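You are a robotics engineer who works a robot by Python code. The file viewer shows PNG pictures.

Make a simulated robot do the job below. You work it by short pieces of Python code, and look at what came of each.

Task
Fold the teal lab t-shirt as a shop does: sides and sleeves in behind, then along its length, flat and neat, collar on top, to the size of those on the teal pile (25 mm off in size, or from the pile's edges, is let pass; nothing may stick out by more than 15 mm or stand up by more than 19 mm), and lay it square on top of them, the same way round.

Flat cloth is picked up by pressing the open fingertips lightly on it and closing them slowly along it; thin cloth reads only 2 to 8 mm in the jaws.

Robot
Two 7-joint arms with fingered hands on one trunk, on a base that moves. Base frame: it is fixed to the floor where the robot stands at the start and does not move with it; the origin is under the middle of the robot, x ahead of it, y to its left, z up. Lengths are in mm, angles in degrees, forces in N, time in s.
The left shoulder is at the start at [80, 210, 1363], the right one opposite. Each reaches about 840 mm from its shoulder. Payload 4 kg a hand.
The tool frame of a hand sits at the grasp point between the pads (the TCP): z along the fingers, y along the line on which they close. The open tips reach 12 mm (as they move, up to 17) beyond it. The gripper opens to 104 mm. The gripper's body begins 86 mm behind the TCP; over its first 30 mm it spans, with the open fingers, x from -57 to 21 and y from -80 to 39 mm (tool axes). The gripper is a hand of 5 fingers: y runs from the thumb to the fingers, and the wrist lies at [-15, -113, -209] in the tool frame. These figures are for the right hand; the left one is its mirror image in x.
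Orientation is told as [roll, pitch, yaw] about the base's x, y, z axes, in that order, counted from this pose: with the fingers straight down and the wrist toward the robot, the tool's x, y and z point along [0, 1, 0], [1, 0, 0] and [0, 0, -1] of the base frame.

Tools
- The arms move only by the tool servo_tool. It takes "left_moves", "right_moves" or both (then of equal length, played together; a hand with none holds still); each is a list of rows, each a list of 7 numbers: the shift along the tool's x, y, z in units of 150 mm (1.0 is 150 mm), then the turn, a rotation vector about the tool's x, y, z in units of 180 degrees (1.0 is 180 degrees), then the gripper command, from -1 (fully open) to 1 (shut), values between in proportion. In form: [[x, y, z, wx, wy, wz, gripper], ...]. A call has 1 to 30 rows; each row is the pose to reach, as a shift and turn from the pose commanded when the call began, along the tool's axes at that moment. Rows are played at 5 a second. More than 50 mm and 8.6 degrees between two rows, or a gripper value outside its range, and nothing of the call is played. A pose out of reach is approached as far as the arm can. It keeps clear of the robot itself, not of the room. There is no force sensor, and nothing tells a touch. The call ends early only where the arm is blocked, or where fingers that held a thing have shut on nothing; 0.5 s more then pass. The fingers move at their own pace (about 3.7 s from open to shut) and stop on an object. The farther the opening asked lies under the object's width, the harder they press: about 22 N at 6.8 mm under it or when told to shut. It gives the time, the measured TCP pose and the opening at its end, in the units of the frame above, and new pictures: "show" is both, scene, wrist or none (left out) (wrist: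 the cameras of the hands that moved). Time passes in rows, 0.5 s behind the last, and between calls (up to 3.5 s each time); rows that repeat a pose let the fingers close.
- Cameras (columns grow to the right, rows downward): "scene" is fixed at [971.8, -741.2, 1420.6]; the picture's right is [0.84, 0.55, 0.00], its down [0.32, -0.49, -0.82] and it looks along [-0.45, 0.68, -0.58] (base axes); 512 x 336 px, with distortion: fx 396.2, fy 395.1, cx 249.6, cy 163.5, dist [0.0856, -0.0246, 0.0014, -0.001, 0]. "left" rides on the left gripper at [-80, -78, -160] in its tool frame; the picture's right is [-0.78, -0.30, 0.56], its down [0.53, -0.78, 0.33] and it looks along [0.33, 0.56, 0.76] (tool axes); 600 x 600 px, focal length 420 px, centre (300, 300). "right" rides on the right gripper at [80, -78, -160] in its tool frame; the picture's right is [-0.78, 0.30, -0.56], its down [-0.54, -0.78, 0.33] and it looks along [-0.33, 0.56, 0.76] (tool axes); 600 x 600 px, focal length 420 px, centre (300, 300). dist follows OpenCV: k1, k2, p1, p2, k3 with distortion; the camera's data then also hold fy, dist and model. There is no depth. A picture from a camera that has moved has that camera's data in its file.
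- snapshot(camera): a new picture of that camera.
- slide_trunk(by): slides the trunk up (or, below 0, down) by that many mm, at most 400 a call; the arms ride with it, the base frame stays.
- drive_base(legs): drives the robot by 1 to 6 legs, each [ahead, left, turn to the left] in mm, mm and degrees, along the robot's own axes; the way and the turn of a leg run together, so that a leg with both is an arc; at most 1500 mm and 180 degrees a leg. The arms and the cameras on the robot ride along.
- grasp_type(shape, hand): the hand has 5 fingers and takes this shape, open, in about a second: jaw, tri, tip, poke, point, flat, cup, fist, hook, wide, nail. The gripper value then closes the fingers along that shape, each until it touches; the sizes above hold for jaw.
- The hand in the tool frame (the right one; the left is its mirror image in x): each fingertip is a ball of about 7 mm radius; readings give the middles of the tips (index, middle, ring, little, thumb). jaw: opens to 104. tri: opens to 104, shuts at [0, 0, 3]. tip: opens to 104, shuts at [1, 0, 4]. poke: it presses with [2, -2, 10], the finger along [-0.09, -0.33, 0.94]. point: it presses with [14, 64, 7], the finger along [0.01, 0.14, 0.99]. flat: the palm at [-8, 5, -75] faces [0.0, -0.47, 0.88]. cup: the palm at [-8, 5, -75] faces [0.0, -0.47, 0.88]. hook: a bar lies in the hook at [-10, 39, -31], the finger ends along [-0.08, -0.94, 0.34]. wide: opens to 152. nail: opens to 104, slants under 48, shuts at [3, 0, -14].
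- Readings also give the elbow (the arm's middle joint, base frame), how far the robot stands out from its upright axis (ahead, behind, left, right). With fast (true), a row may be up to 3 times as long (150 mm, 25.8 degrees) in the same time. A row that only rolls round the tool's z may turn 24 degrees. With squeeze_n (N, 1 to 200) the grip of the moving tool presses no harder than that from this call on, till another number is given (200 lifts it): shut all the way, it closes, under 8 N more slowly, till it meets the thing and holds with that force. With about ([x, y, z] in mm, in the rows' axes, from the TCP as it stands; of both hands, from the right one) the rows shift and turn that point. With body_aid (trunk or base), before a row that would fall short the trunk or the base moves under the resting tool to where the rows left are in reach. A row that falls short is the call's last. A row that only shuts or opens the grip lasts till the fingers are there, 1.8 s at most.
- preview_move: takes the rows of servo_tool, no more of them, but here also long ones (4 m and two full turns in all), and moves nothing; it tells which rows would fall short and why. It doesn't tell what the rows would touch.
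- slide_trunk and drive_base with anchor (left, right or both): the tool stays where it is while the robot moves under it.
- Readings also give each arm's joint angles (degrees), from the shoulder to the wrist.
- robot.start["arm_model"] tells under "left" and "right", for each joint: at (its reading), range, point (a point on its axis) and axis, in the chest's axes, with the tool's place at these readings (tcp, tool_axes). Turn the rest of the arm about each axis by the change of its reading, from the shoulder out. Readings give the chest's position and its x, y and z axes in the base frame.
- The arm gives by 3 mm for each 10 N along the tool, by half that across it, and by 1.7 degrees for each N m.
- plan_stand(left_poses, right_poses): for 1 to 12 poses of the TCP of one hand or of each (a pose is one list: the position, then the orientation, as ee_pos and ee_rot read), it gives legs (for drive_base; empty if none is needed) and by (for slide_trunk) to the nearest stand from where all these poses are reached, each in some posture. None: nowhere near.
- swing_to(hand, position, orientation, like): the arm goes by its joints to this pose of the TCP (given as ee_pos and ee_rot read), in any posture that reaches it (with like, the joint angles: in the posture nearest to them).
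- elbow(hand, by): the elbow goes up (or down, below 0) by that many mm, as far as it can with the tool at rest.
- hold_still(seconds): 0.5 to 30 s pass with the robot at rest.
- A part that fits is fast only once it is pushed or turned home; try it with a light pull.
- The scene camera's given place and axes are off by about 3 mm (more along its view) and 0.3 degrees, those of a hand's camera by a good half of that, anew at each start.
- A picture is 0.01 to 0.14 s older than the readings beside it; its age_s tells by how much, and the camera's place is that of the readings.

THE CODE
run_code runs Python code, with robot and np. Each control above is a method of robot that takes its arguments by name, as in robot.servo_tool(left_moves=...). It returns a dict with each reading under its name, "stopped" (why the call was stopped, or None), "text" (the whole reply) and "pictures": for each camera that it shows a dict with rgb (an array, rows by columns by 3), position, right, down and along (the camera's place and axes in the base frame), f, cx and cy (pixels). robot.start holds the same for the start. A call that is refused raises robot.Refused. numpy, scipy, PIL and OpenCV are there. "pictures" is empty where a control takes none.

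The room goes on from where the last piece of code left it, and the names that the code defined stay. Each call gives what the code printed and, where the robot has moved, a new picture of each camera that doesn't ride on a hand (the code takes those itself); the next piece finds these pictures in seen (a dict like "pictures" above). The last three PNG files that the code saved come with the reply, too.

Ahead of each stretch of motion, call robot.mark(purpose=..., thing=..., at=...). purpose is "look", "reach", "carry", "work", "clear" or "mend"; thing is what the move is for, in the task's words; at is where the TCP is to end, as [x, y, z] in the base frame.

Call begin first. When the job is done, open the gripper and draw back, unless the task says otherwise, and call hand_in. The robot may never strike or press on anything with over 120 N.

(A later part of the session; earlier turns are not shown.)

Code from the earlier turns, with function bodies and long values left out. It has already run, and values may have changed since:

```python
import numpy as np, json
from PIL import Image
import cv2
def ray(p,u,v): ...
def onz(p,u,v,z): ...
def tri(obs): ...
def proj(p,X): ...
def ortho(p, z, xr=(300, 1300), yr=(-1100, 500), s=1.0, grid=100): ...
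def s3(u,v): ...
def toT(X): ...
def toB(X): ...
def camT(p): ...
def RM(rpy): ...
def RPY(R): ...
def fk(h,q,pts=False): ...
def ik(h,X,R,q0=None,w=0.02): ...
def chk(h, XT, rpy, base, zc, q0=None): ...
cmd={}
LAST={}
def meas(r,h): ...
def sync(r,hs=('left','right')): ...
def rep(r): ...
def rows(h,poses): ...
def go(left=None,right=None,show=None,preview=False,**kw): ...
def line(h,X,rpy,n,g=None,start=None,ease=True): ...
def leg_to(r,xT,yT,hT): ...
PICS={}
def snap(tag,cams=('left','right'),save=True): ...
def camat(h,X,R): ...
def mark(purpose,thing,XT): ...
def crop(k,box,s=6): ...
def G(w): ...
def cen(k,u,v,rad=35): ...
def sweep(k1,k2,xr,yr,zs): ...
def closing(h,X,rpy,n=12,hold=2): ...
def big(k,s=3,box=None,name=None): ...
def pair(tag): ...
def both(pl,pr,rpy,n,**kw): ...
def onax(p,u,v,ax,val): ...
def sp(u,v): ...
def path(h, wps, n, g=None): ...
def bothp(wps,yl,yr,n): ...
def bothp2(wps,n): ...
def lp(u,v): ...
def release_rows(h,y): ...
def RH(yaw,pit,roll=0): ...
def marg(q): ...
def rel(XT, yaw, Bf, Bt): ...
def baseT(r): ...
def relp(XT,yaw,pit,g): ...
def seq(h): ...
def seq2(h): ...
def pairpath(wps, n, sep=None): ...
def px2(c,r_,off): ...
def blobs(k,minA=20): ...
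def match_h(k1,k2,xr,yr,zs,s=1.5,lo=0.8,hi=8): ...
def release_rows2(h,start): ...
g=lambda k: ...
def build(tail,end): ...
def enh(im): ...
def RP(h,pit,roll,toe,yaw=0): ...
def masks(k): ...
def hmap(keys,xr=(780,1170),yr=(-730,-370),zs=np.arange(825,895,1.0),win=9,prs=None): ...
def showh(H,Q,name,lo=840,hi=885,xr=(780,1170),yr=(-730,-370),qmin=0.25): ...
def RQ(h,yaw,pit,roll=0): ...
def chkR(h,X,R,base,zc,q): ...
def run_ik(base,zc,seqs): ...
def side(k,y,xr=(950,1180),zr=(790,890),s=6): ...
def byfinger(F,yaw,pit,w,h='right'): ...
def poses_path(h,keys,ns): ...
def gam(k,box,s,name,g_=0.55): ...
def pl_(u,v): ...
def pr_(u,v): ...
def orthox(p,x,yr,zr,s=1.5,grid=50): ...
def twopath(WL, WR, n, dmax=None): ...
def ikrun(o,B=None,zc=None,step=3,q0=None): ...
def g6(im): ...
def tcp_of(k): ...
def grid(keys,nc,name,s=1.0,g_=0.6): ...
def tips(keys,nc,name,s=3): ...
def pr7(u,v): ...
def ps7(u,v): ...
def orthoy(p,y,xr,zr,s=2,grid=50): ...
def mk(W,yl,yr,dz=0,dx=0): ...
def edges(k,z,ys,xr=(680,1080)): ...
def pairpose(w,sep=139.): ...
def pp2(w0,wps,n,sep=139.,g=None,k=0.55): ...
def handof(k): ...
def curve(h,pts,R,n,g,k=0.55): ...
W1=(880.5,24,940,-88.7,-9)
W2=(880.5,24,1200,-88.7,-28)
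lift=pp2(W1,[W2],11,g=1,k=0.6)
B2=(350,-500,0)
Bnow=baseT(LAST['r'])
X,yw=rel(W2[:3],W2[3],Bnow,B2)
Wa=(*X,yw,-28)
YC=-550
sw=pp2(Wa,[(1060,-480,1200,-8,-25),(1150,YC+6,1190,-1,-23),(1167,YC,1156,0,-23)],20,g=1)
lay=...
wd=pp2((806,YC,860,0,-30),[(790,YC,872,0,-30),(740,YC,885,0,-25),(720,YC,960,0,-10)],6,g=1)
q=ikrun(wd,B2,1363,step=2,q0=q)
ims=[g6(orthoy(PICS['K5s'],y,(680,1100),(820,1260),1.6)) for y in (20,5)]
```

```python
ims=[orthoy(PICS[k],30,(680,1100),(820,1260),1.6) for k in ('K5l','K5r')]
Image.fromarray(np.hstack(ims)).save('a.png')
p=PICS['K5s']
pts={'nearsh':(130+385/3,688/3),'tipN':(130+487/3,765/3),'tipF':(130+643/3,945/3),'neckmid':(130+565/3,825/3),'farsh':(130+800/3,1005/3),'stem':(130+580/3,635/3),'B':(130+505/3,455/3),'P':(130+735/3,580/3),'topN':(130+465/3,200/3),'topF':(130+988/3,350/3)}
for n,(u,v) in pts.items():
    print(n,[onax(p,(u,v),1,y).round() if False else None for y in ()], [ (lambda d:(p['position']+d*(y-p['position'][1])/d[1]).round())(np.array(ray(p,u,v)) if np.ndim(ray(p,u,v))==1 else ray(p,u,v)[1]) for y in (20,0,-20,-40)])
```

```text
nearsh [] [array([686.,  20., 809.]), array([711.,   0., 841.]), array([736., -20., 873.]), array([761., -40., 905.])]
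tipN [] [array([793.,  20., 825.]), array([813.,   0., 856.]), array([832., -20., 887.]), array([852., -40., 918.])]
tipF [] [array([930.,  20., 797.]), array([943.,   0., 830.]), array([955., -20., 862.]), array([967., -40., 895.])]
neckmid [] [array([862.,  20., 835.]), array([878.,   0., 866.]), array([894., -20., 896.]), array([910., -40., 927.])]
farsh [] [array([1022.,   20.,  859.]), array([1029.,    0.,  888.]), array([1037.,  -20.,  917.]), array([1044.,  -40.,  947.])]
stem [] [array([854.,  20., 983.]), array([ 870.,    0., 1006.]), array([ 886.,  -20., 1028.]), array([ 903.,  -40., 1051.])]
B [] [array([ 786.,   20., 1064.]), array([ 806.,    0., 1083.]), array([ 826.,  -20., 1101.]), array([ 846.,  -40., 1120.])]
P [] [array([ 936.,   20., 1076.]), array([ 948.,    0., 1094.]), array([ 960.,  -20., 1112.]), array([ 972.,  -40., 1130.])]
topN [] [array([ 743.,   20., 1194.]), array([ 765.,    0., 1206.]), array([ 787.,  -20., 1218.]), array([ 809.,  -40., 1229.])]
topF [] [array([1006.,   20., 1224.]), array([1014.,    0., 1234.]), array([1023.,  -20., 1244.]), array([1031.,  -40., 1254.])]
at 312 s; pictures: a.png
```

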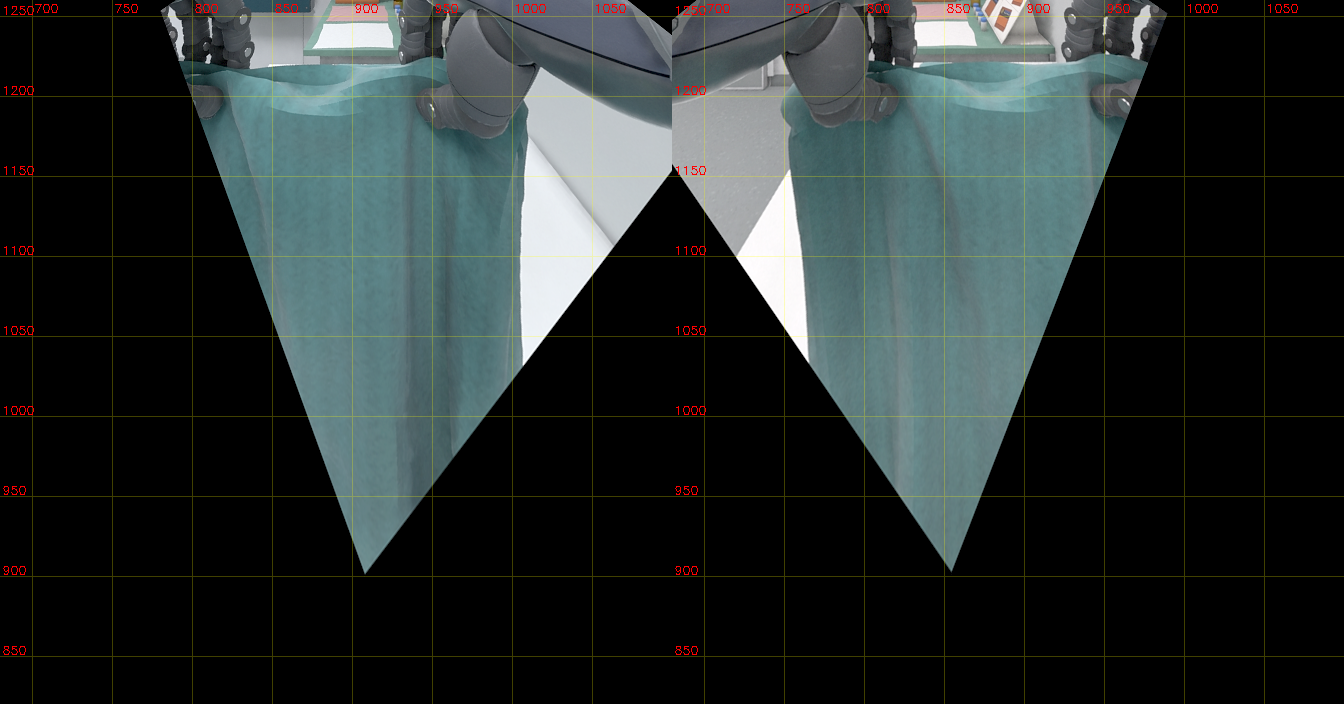

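```python
leg=leg_to(LAST['r'],350,-500,0);print(leg)
mark('carry','teal lab t-shirt',(806,-619.5,860))
r=robot.drive_base(legs=[leg]);sync(r);rep(r);print(r['stands out'])
snap('K6',('left','right','scene'),save=False)
Image.fromarray(np.hstack([g6(PICS['K6l']['rgb']),g6(PICS['K6r']['rgb'])])).save('a.png')
```

```text
[401.87702000556345, -835.5070337464816, 61.400000000000006]
t 317.2 stopped None base [ 350.2 -502.5] -0.8000000000000007 chest z 1363.5
  left [ 914.7 -220.1 1199.7] [ -2.6 -29.5 -41.4] w 8.3 dcmd [0. 0. 0.] q [7.9, 48.4, 39.4, 86.4, 40.1, -109.8, -60.1] elb [ 647.9 -280.3 1153. ]
  right [ 849.2 -343.3 1199.8] [  2.3 -29.4 -14.1] w 4.5 dcmd [0. 0. 0.] q [-30.7, 62.4, -58.1, 75.2, -18.1, -108.7, 78.6] elb [ 663.6 -598.1 1215. ]
[610.0, 270.0, 500.0, 300.0]
at 318 s; pictures: scene, a.png
```

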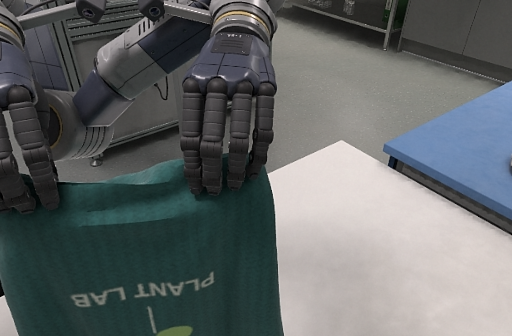

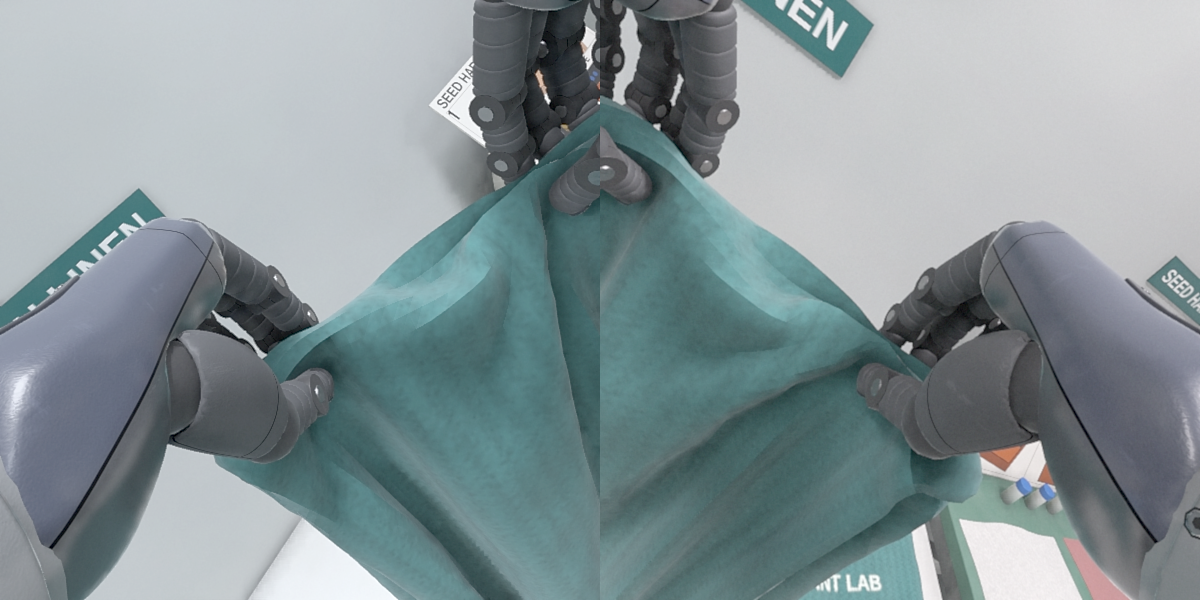

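```python
r=LAST['r'];print(r['left_fingertips'],r['right_fingertips'])
c=(cmd['left'][0]+cmd['right'][0])/2;d=cmd['left'][0]-cmd['right'][0];yw=np.degrees(np.arctan2(d[1],d[0]))-90;print(c,yw,np.linalg.norm(d))
def orthop(p,c,yw,off,ur,zr,s=2):
    a=np.radians(yw);e=np.array([-np.sin(a),np.cos(a),0]);f=np.array([np.cos(a),np.sin(a),0])
    us=np.arange(ur[0],ur[1],1/s);zs=np.arange(zr[1],zr[0],-1/s);U,Z=np.meshgrid(us,zs)
    W=np.r_[c[:2],0]+f*off+U[...,None]*e+Z[...,None]*np.array([0,0,1.]);u,v=proj(p,W)
    im=np.ascontiguousarray(g6(cv2.remap(p['rgb'],u.astype('f4'),v.astype('f4'),cv2.INTER_CUBIC)))
    for x in range(-200,201,50):
        cc=int((x-ur[0])*s);cv2.line(im,(cc,0),(cc,im.shape[0]),(255,255,0),1);cv2.putText(im,str(x),(cc+2,12),0,0.4,(255,0,0),1)
    for z in range(850,1300,50):
        cc=int((zr[1]-z)*s);cv2.line(im,(0,cc),(im.shape[1],cc),(255,255,0),1);cv2.putText(im,str(z),(2,cc-2),0,0.4,(255,0,0),1)
    return im
Image.fromarray(np.hstack([orthop(PICS['K6s'],c,yw,15,(-200,200),(950,1260),1.8),orthop(PICS['K5s'],np.array([880.5,24,0]),-88.7,15,(-200,200),(950,1260),1.8)])).save('a.png')
Image.fromarray(np.hstack([orthop(PICS['K6l'],c,yw,-6,(-200,200),(950,1260),1.8),orthop(PICS['K6r'],c,yw,-6,(-200,200),(950,1260),1.8)])).save('b.png')
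Wa=(*c,yw,-28)
sw=pp2(Wa,[(1060,-480,1198,-8,-25),(1150,YC+6,1186,-1,-23),(1167,YC,1152,0,-22),(1160,YC,1116,0,-20)],22,g=1)
go(**sw,preview=True)
```

```text
[[-6.1, 14.3, 3.9], [9.9, 14.0, 3.8], [28.6, 11.3, -1.6], [42.5, 8.7, -11.8], [0.0, -3.7, 1.6]] [[6.8, 13.5, 5.4], [-11.3, 9.3, 4.0], [-27.5, 4.1, -0.9], [-42.9, 6.7, -11.6], [7.3, -5.0, 1.3]]
[ 881.9 -281.7 1199.7] -27.99445969774561 139.41972600747715
every row is in reach
left fingertips at the last pose, as now bent (base frame): [[934.0, -863.0, 1117.0], [943.0, -849.0, 1116.0], [949.0, -832.0, 1119.0], [953.0, -816.0, 1127.0], [922.0, -848.0, 1113.0]]
right fingertips at the last pose, as now bent (base frame): [[894.0, -975.0, 1117.0], [887.0, -992.0, 1115.0], [879.0, -1008.0, 1116.0], [876.0, -1024.0, 1126.0], [875.0, -973.0, 1114.0]]
at 319 s; pictures: scene, a.png, b.png
```

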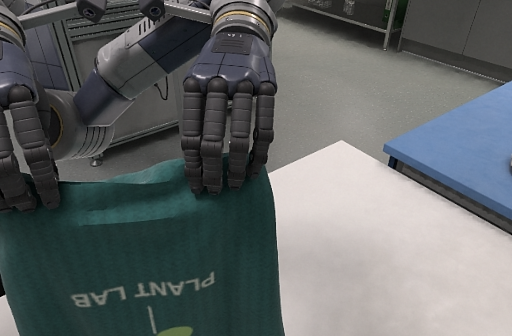

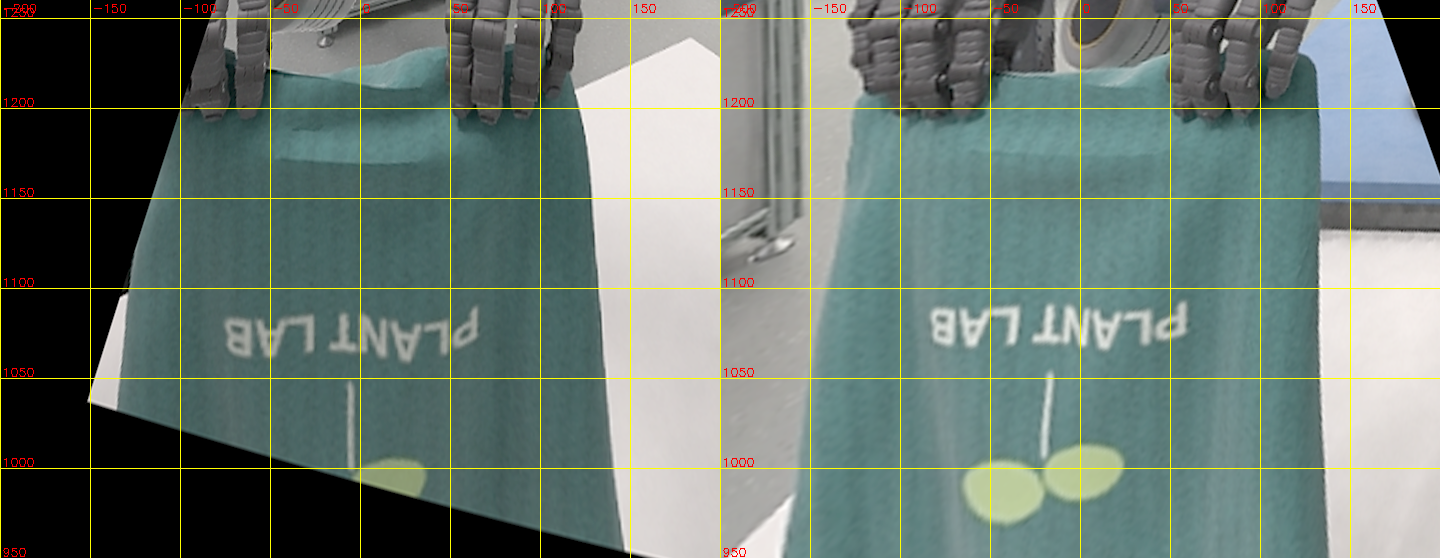

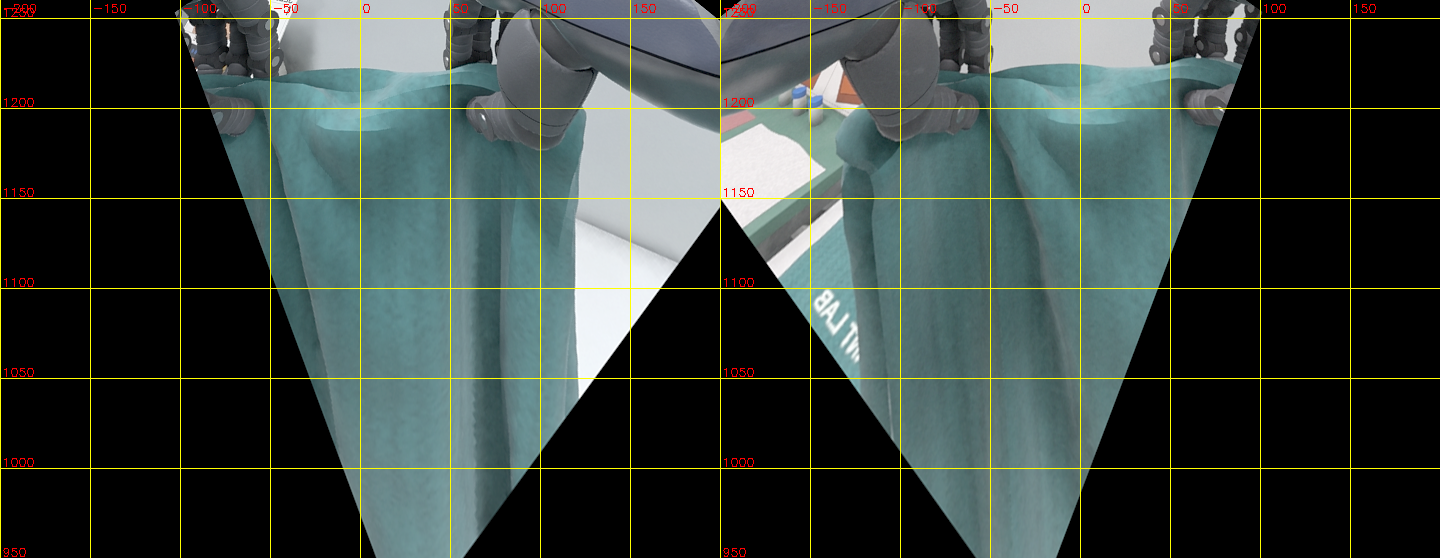

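```python
mark('carry','teal lab t-shirt',(806,-619.5,860))
r=go(**sw)
W3=(1160,YC,1116,0,-20)
lay=pp2(W3,[(1112,YC,1104,0,-18),(1060,YC,1063,0,-15),(1000,YC,1007,0,-14),(920,YC,937,0,-19),(862,YC,894,0,-25),(832,YC,873,0,-28)],22,g=1)
snap('K7',('left','right'),save=False)
if r['stopped'] is None:
    pr=go(**lay,preview=True)
    if 'every row is in reach' in pr['text']:
        r=go(**lay)
        snap('K8',('left','right'),save=False)
        Image.fromarray(np.hstack([g6(PICS['K8l']['rgb']),g6(PICS['K8r']['rgb'])])).save('b.png')
Image.fromarray(np.hstack([g6(PICS['K7l']['rgb']),g6(PICS['K7r']['rgb'])])).save('a.png')
```

```text
t 324.2 stopped None base [ 350.1 -502.6] -0.8000000000000007 chest z 1363.8
  left [1160.  -482.5 1115.9] [ -4.4 -21.6 -12.9] w 8.1 dcmd [-0.  -2.  -0.1] q [-17.6, 67.1, 25.1, 29.3, -7.4, -36.4, -13.6] elb [ 686.6 -386.5 1230. ]
  right [1160.8 -620.5 1115.8] [  4.5 -21.4  12.7] w 4.1 dcmd [ 0.8 -1.  -0.2] q [8.7, 68.9, -46.3, 32.5, 47.6, -33.8, -1.2] elb [ 697.8 -774.  1243. ]
every row is in reach
left fingertips at the last pose, as now bent (base frame): [[625.0, -749.0, 876.0], [634.0, -737.0, 875.0], [641.0, -719.0, 878.0], [644.0, -702.0, 886.0], [615.0, -734.0, 870.0]]
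right fingertips at the last pose, as now bent (base frame): [[585.0, -862.0, 875.0], [578.0, -880.0, 874.0], [571.0, -895.0, 874.0], [566.0, -911.0, 885.0], [567.0, -859.0, 870.0]]
t 330.0 stopped None base [ 350.1 -502.6] -0.8000000000000007 chest z 1363.1
  left [ 832.4 -481.3  872.6] [ -2.6 -29.  -13.6] w 8.1 dcmd [ 0.4 -0.8 -0.4] q [-48.7, -7.1, 17.2, 80.0, -59.7, -16.4, 69.9] elb [ 393.3 -255.9 1068. ]
  right [ 832.4 -620.6  872.5] [  2.7 -28.9  13.4] w 3.6 dcmd [ 0.4 -1.1 -0.5] q [50.6, -16.7, -40.2, 83.5, 62.1, -23.1, -79.8] elb [ 355.8 -644.2 1080. ]
at 330 s; pictures: scene, b.png, a.png
```

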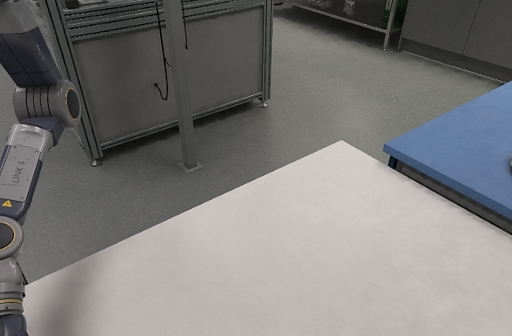

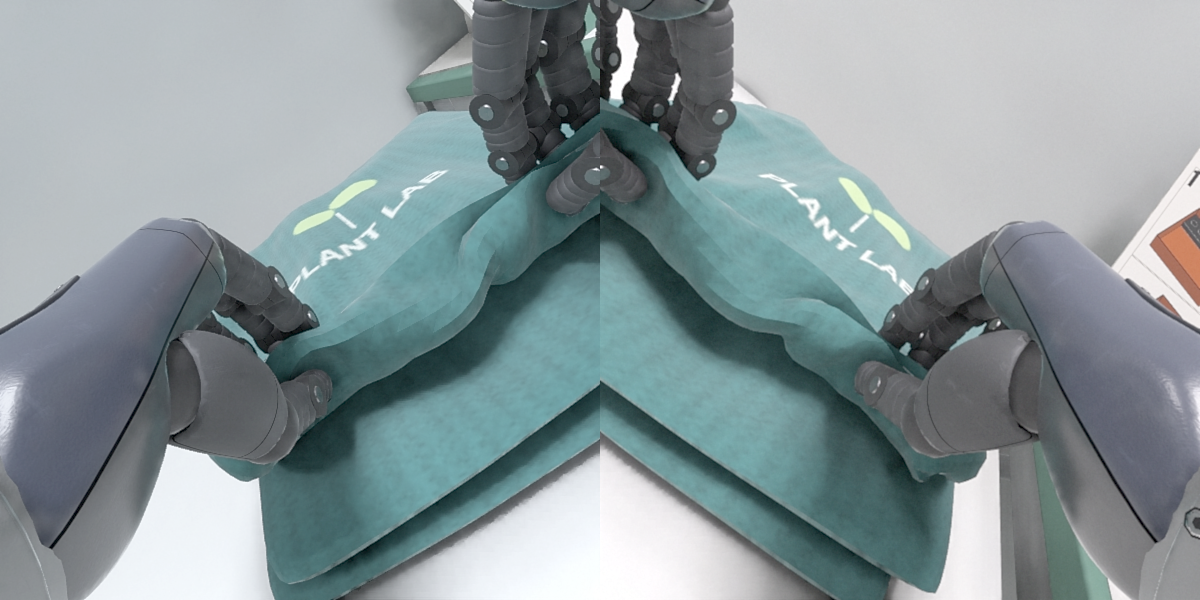

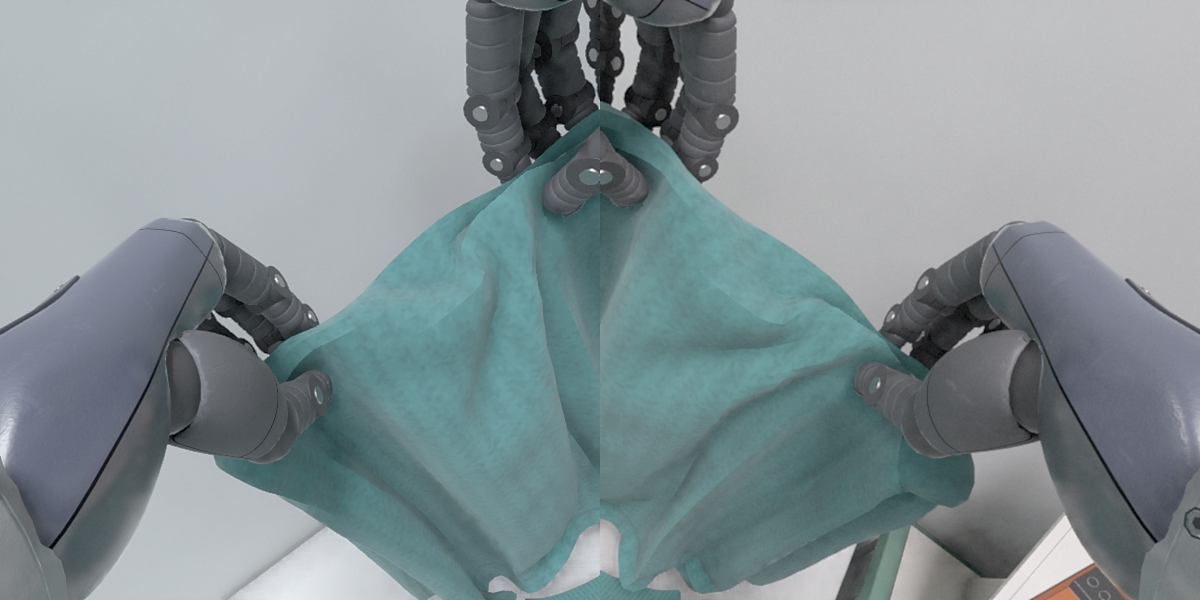

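```python
ims=[g6(ortho(PICS[k],z,(740,1200),(-730,-370),1.5,50)) for k,z in (('K8l',865),('K8r',865))]
Image.fromarray(np.hstack(ims)).save('a.png')
A=cv2.resize(g6(PICS['K8l']['rgb'])[80:330,230:500],None,fx=3,fy=3,interpolation=cv2.INTER_CUBIC)
B_=cv2.resize(g6(PICS['K8r']['rgb'])[80:330,100:370],None,fx=3,fy=3,interpolation=cv2.INTER_CUBIC)
Image.fromarray(np.hstack([A,B_])).save('b.png')
```

```text
at 330 s; pictures: a.png, b.png
```

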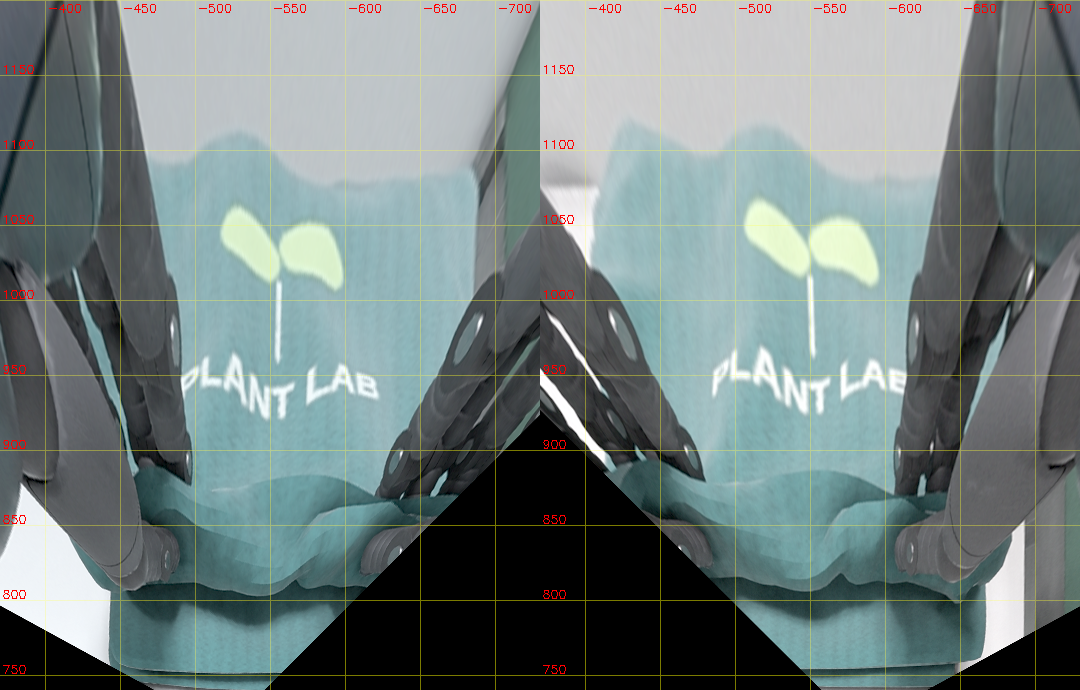

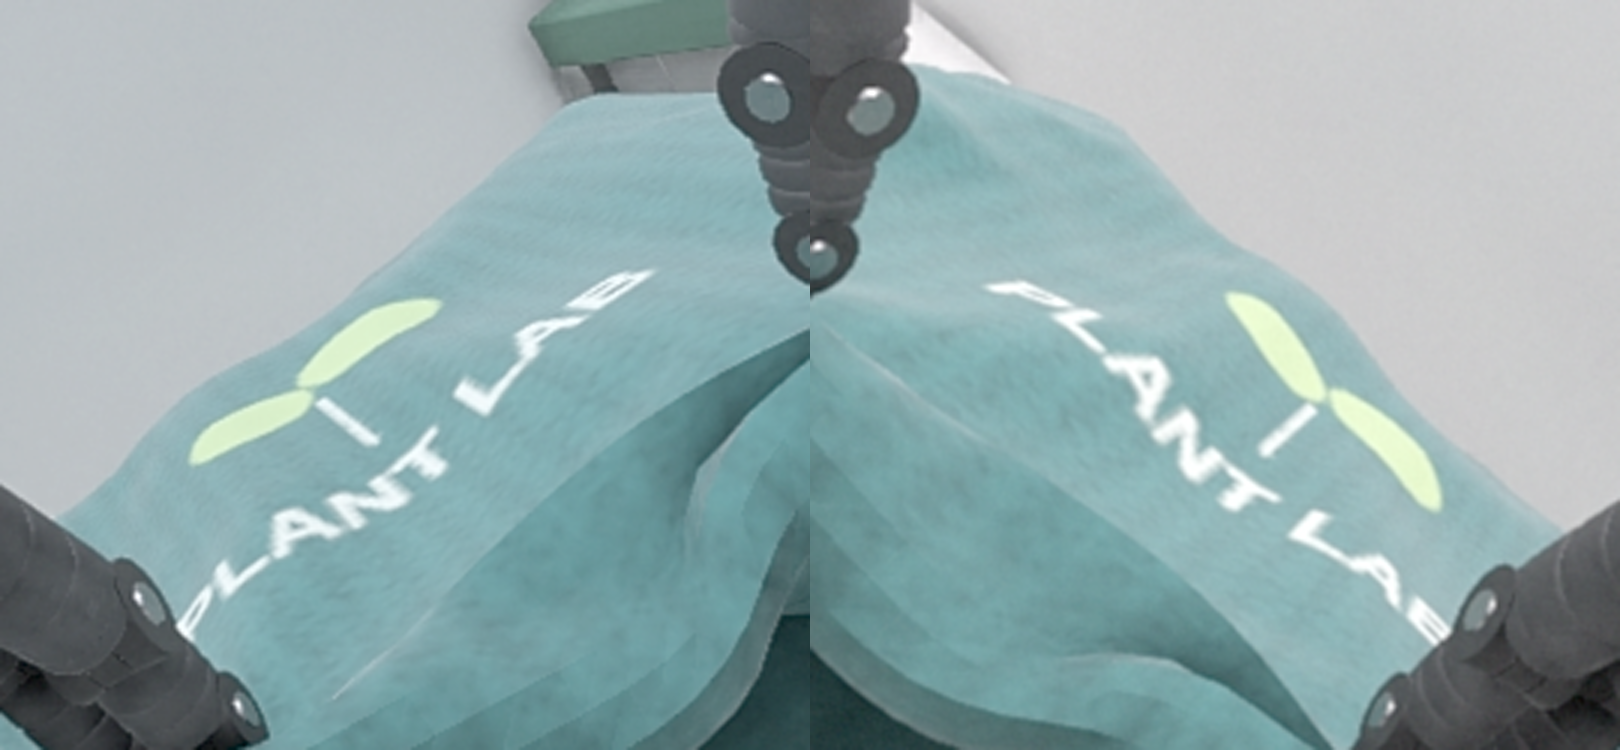

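```python
L,Rr=PICS['K8l'],PICS['K8r']
def T2(l,r_): 
    X,e=tri([(L,230+l[0]/3-0.33,80+l[1]/3-0.33),(Rr,100+(r_[0]-810)/3-0.33,80+r_[1]/3-0.33)]);return X.round(),e
for n,l,r_ in [('stem top',(322,402),(1310,410)),('stem bot',(374,443),(1266,453)),('leaf join',(308,389),(1329,396)),('leafL tip',(191,462),(1228,295)),('leafR tip',(441,303),(1439,509)),('L corner',(482,414),(1292,538))]:
    print(n,T2(l,r_))
H,Q=hmap(['K8l','K8r'],xr=(780,1170),yr=(-730,-370),zs=np.arange(828,900,1.0),win=7)
showh(H,Q,'a.png')
```

```text
stem top (array([ 984., -553.,  874.]), [0.5, 0.5])
stem bot (array([ 953., -554.,  869.]), [0.9, 0.9])
leaf join (array([ 997., -553.,  875.]), [1.0, 1.0])
leafL tip (array([ 996., -517.,  880.]), [0.5, 0.5])
leafR tip (array([ 999., -595.,  870.]), [0.9, 0.9])
L corner (array([ 924., -572.,  869.]), [0.4, 0.4])
at 330 s; pictures: a.png
```

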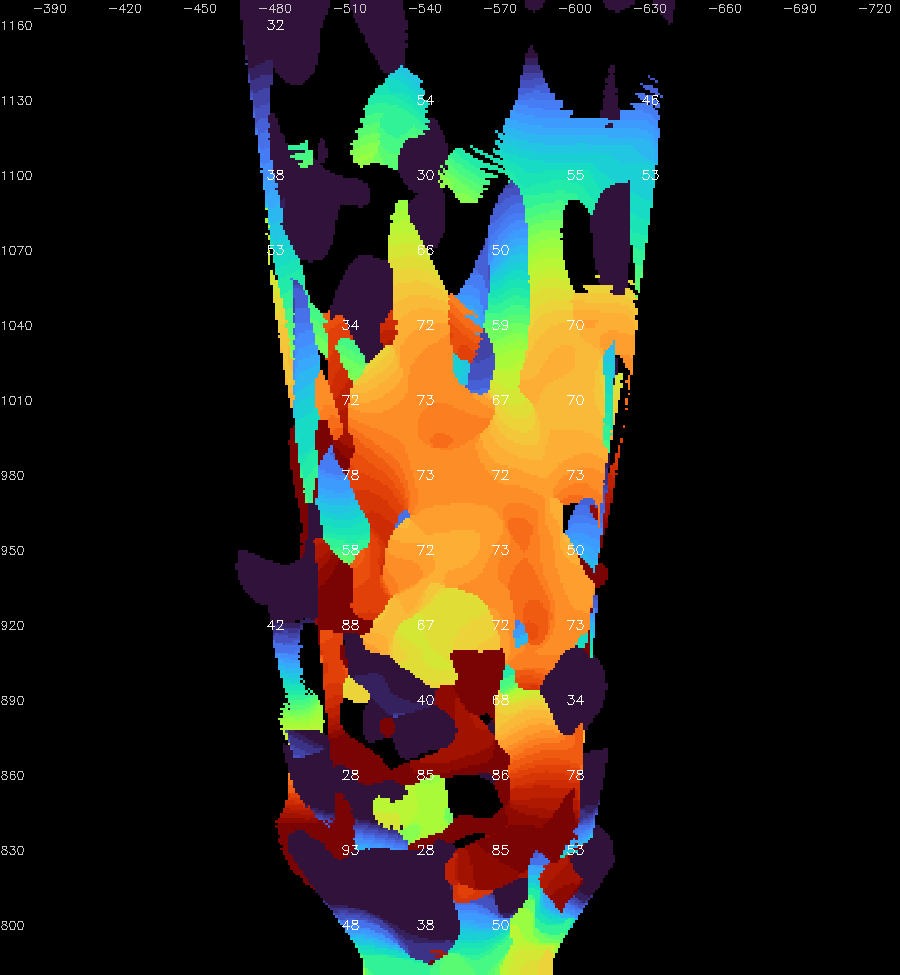

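```python
ks=['ul','ur','vl','vr','wl','wr','xl','xr']
ims=[cv2.resize(g6(PICS[k]['rgb']),(400,400)) for k in ks]
Image.fromarray(np.vstack([np.hstack(ims[:4]),np.hstack(ims[4:])])).save('a.png')
for k in ks+['yl','yr']: print(k,handof(k)[0].round(),handof(k)[1].round())
H0,Q0=hmap(['xl','xr','wl','wr'],zs=np.arange(828,900,1.0),win=8,prs=[('xl','xr'),('wl','wr')])
showh(H0,Q0,'b.png')
```

```text
ul [ 847. -442.  861.] [ -5. -32.  -1.]
ur [ 847. -656.  863.] [  5. -32.   0.]
vl [ 827. -442.  852.] [ -4. -35.  -1.]
vr [ 827. -655.  854.] [  5. -35.  -0.]
wl [ 851. -385.  983.] [-5. -5. -0.]
wr [ 851. -714.  985.] [ 5. -5. -0.]
xl [ 805. -459.  983.] [-10. -10. -11.]
xr [ 806. -639.  985.] [ 10. -10.  10.]
yl [1007. -268.  929.] [-45. -25.  -0.]
yr [1091. -474.  935.] [45. -0. -0.]
at 330 s; pictures: a.png, b.png
```

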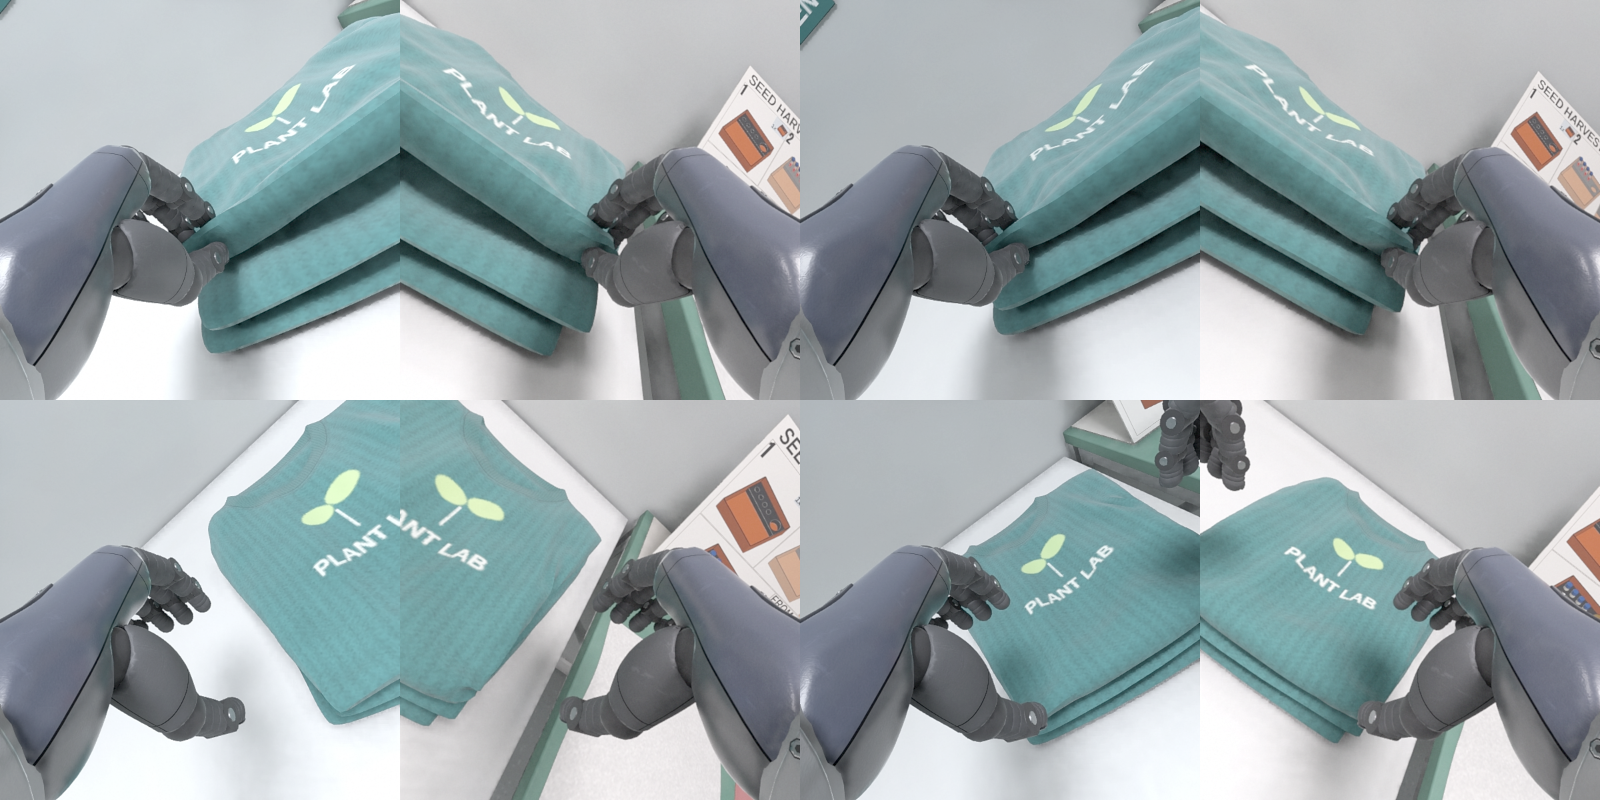

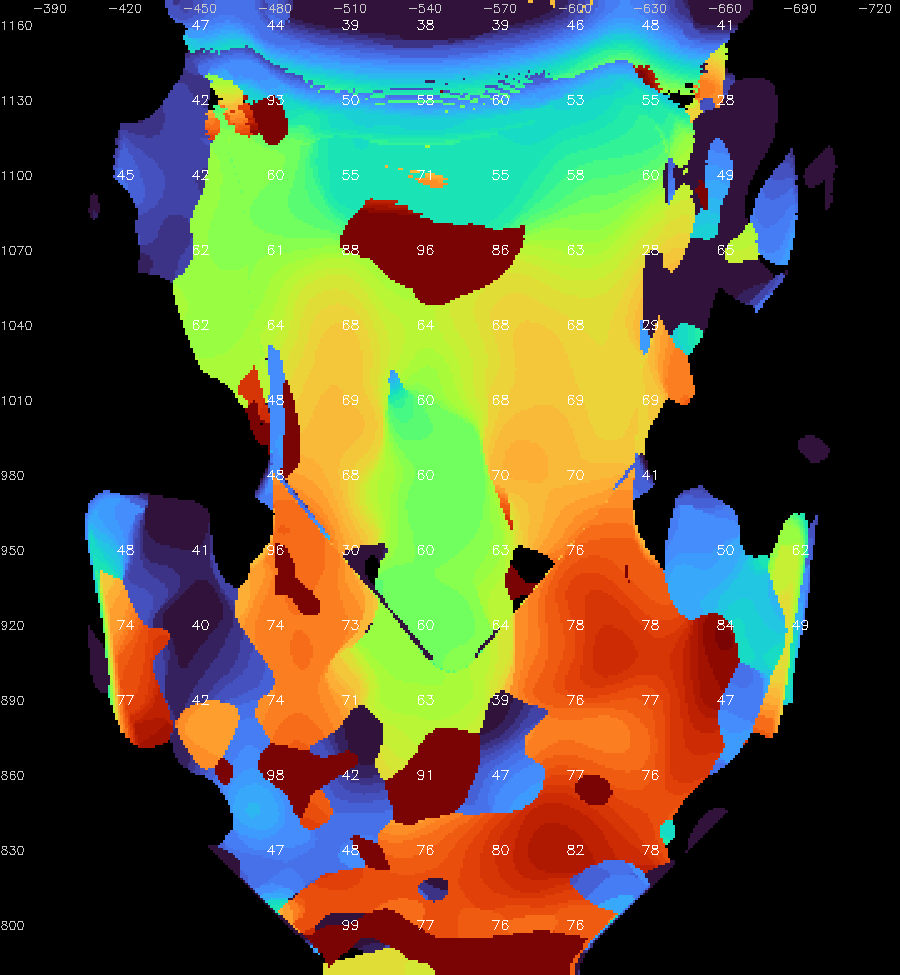

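```python
W4=(832,YC,873,0,-28)
keys=[((826,-550,869,0,-29),1),((818,-549.5,865,0,-30.5),1),((812,-549,863,0,-31.5),1),((809,-549,862,0,-32),1)]
rel_=[((809,-549,862.5,0,-32),G(12)),((809,-549,864,0,-32),G(18)),((809,-549,865.5,0,-32),G(24)),((808.5,-549,867,0,-32),G(30)),((808,-549,868.5,0,-32),G(36)),((807,-549,870,0,-32),G(42)),((805,-549,872,0,-32),G(48)),((800,-549,874,0,-32),G(53)),((792,-549,876,0,-31),G(58)),((782,-549,879,0,-30),G(62)),((772,-549,885,0,-28),G(66)),((765,-549,897,0,-26),G(70))]
def mk(keys):
    o={'left':[],'right':[]}
    for w,g_ in keys:
        p=pairpose(w)
        for h in o:o[h].append((p[h][0],p[h][1],g_))
    return o
o=mk(keys+rel_)
ikrun(o,step=5)
pr=go(**o,preview=True)
```

```text
left [ 826. -480.  869.] [-48.  -7.  16.  78. -69. -16.  80.] 0.0 [ 389. -253. 1068.] 59
left [ 809. -480.  864.] [-51. -10.  14.  78. -90. -20. 101.] 0.0 [ 382. -239. 1071.] 56
left [ 805. -480.  872.] [-51. -11.  13.  80. -86. -20.  97.] 0.0 [ 379. -234. 1073.] 55
left [ 765. -480.  897.] [-54. -18.  11.  93. -57. -28.  73.] 0.0 [ 365. -206. 1083.] 48
right [ 826. -620.  869.] [ 50. -17. -39.  82.  69. -23. -88.] 0.0 [ 351. -642. 1081.] 49
right [ 809. -618.  864.] [  50.  -21.  -35.   81.   84.  -26. -106.] 0.0 [ 340. -624. 1089.] 45
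right [ 805. -618.  872.] [  50.  -22.  -34.   84.   81.  -27. -104.] 0.0 [ 335. -620. 1092.] 44
right [ 765. -618.  897.] [ 50. -31. -29.  97.  58. -33. -85.] 0.0 [ 311. -586. 1115.] 35
every row is in reach
left fingertips at the last pose, as now bent (base frame): [[562.0, -725.0, 899.0], [572.0, -713.0, 899.0], [578.0, -695.0, 901.0], [581.0, -678.0, 909.0], [552.0, -710.0, 894.0]]
right fingertips at the last pose, as now bent (base frame): [[523.0, -839.0, 899.0], [515.0, -856.0, 897.0], [508.0, -871.0, 898.0], [504.0, -888.0, 908.0], [504.0, -836.0, 894.0]]
at 330 s; pictures: scene
```

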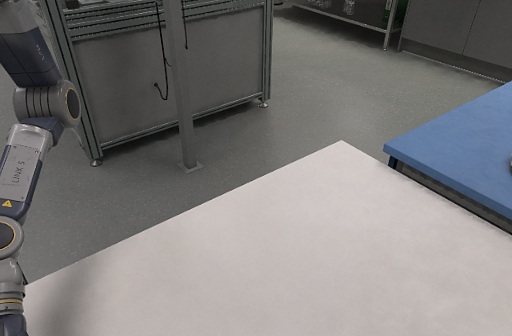

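```python
mark('carry','teal lab t-shirt',(809,-618.5,863))
keys=[((827,-550,869.5,0,-29),1),((819,-549.5,866,0,-30.5),1),((812.5,-549,864,0,-31.5),1),((809,-549,863,0,-32),1)]
r=go(**mk(keys))
snap('K9',('left','right'),save=False)
Image.fromarray(np.hstack([g6(PICS['K9l']['rgb']),g6(PICS['K9r']['rgb'])])).save('a.png')
A=cv2.resize(g6(PICS['K9l']['rgb'])[80:330,230:500],None,fx=3,fy=3,interpolation=cv2.INTER_CUBIC)
B_=cv2.resize(g6(PICS['K9r']['rgb'])[80:330,100:370],None,fx=3,fy=3,interpolation=cv2.INTER_CUBIC)
Image.fromarray(np.hstack([A,B_])).save('b.png')
ims=[g6(ortho(PICS[k],z,(740,1200),(-730,-370),1.5,50)) for k,z in (('K9l',870),('K9r',870))]
Image.fromarray(np.hstack(ims)).save('c.png')
```

```text
t 331.3 stopped None base [ 350.2 -502.5] -0.8000000000000007 chest z 1363.2
  left [ 808.9 -480.7  863.2] [ -1.1 -32.8 -14.3] w 8.1 dcmd [-0.1 -1.2  0.2] q [-48.6, -10.8, 12.0, 78.4, -89.7, -20.0, 100.8] elb [ 381.1 -240.1 1072. ]
  right [ 809.6 -619.8  863.4] [  1.5 -33.2  14. ] w 2.9 dcmd [ 0.6 -1.3  0.4] q [47.6, -21.2, -32.7, 81.7, 85.7, -25.7, -107.5] elb [ 338.6 -629.1 1090. ]
at 331 s; pictures: scene, a.png, b.png, c.png
```

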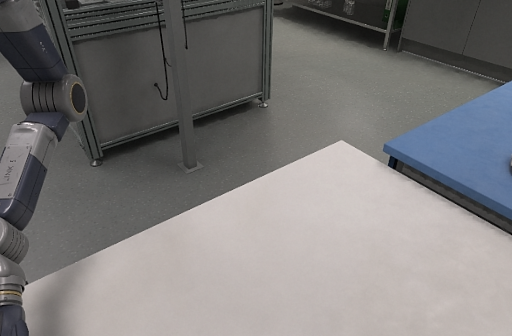

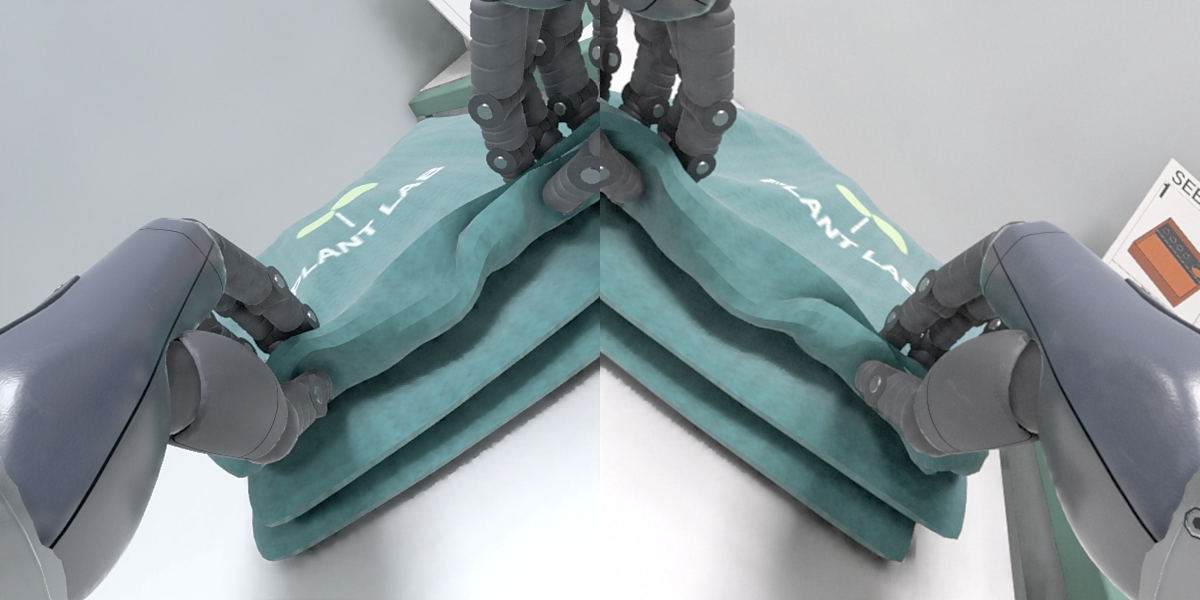

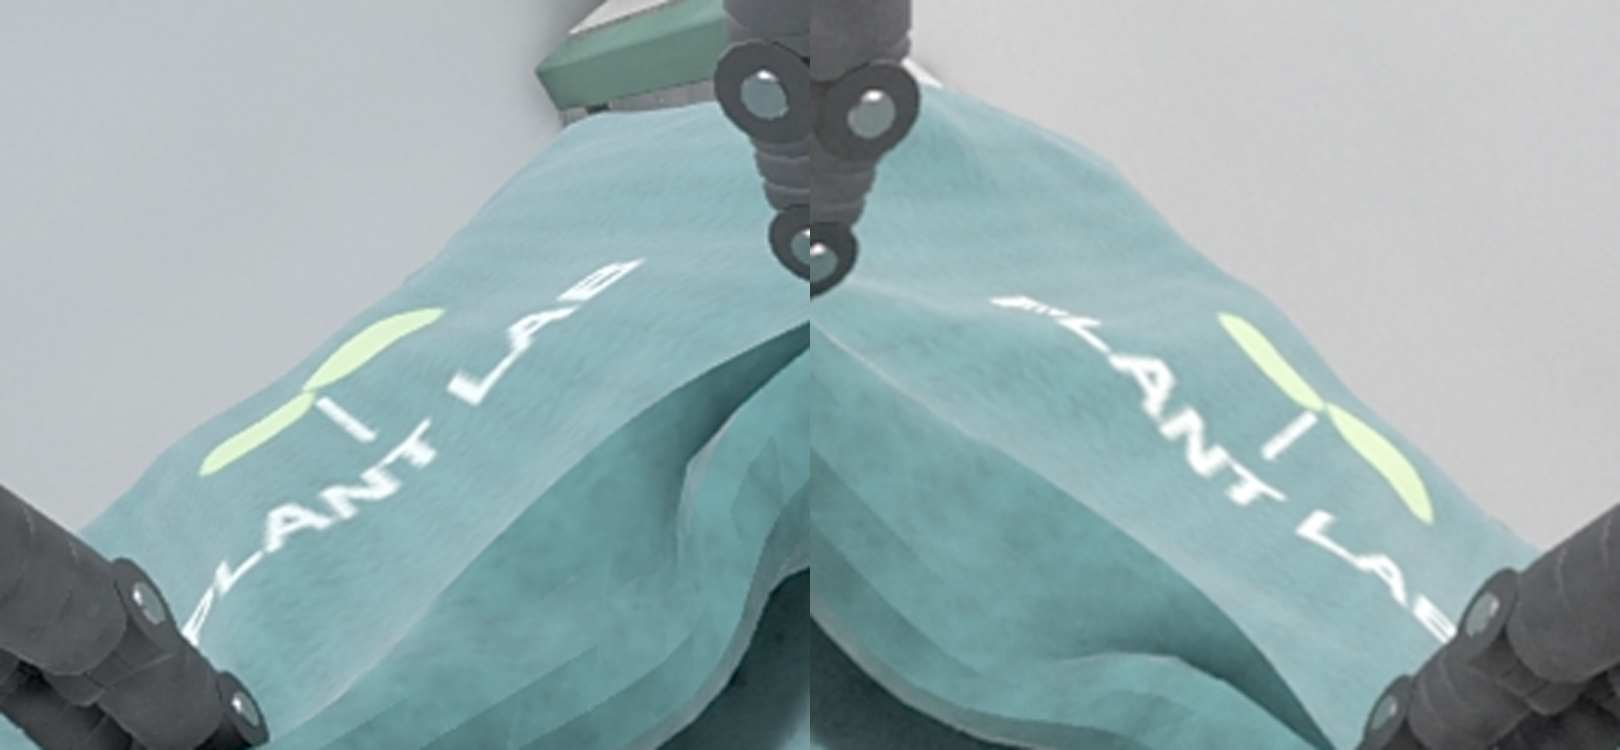

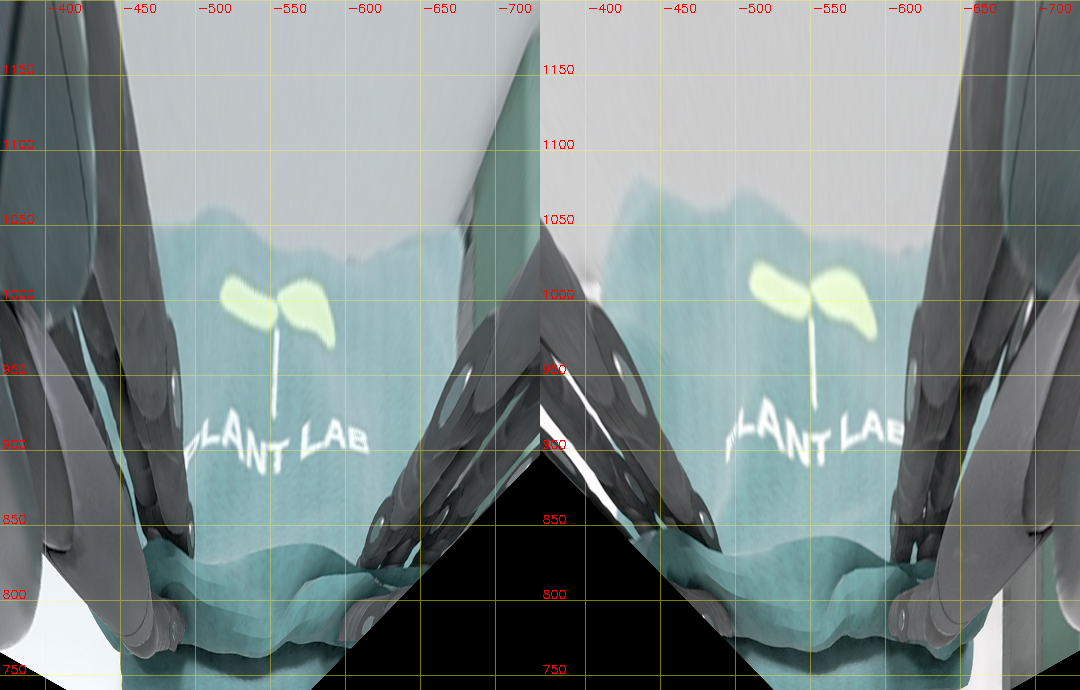

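```python
L,Rr=PICS['K9l'],PICS['K9r']
for n,l,r_ in [('stem top',(321,400),(1312,414)),('stem bot',(371,439),(1268,456)),('leaf join',(308,392),(1326,406)),('leafL tip',(200,473),(1220,314)),('leafR tip',(444,311),(1430,521)),('L corner',(475,403),(1300,534))]:
    print(n,T2(l,r_))
ims=[g6(ortho(PICS[k],836,(740,900),(-730,-370),2,50)) for k in ('K8l','K8r','K9l','K9r')]
Image.fromarray(np.vstack([np.hstack(ims[:2]),np.hstack(ims[2:])])).save('a.png')
```

```text
stem top (array([ 962., -553.,  875.]), [1.0, 1.0])
stem bot (array([ 931., -553.,  868.]), [1.2, 1.2])
leaf join (array([ 978., -553.,  875.]), [1.1, 1.1])
leafL tip (array([ 975., -517.,  878.]), [0.8, 0.8])
leafR tip (array([ 976., -594.,  870.]), [1.2, 1.2])
L corner (array([ 902., -572.,  869.]), [0.8, 0.8])
at 331 s; pictures: a.png
```

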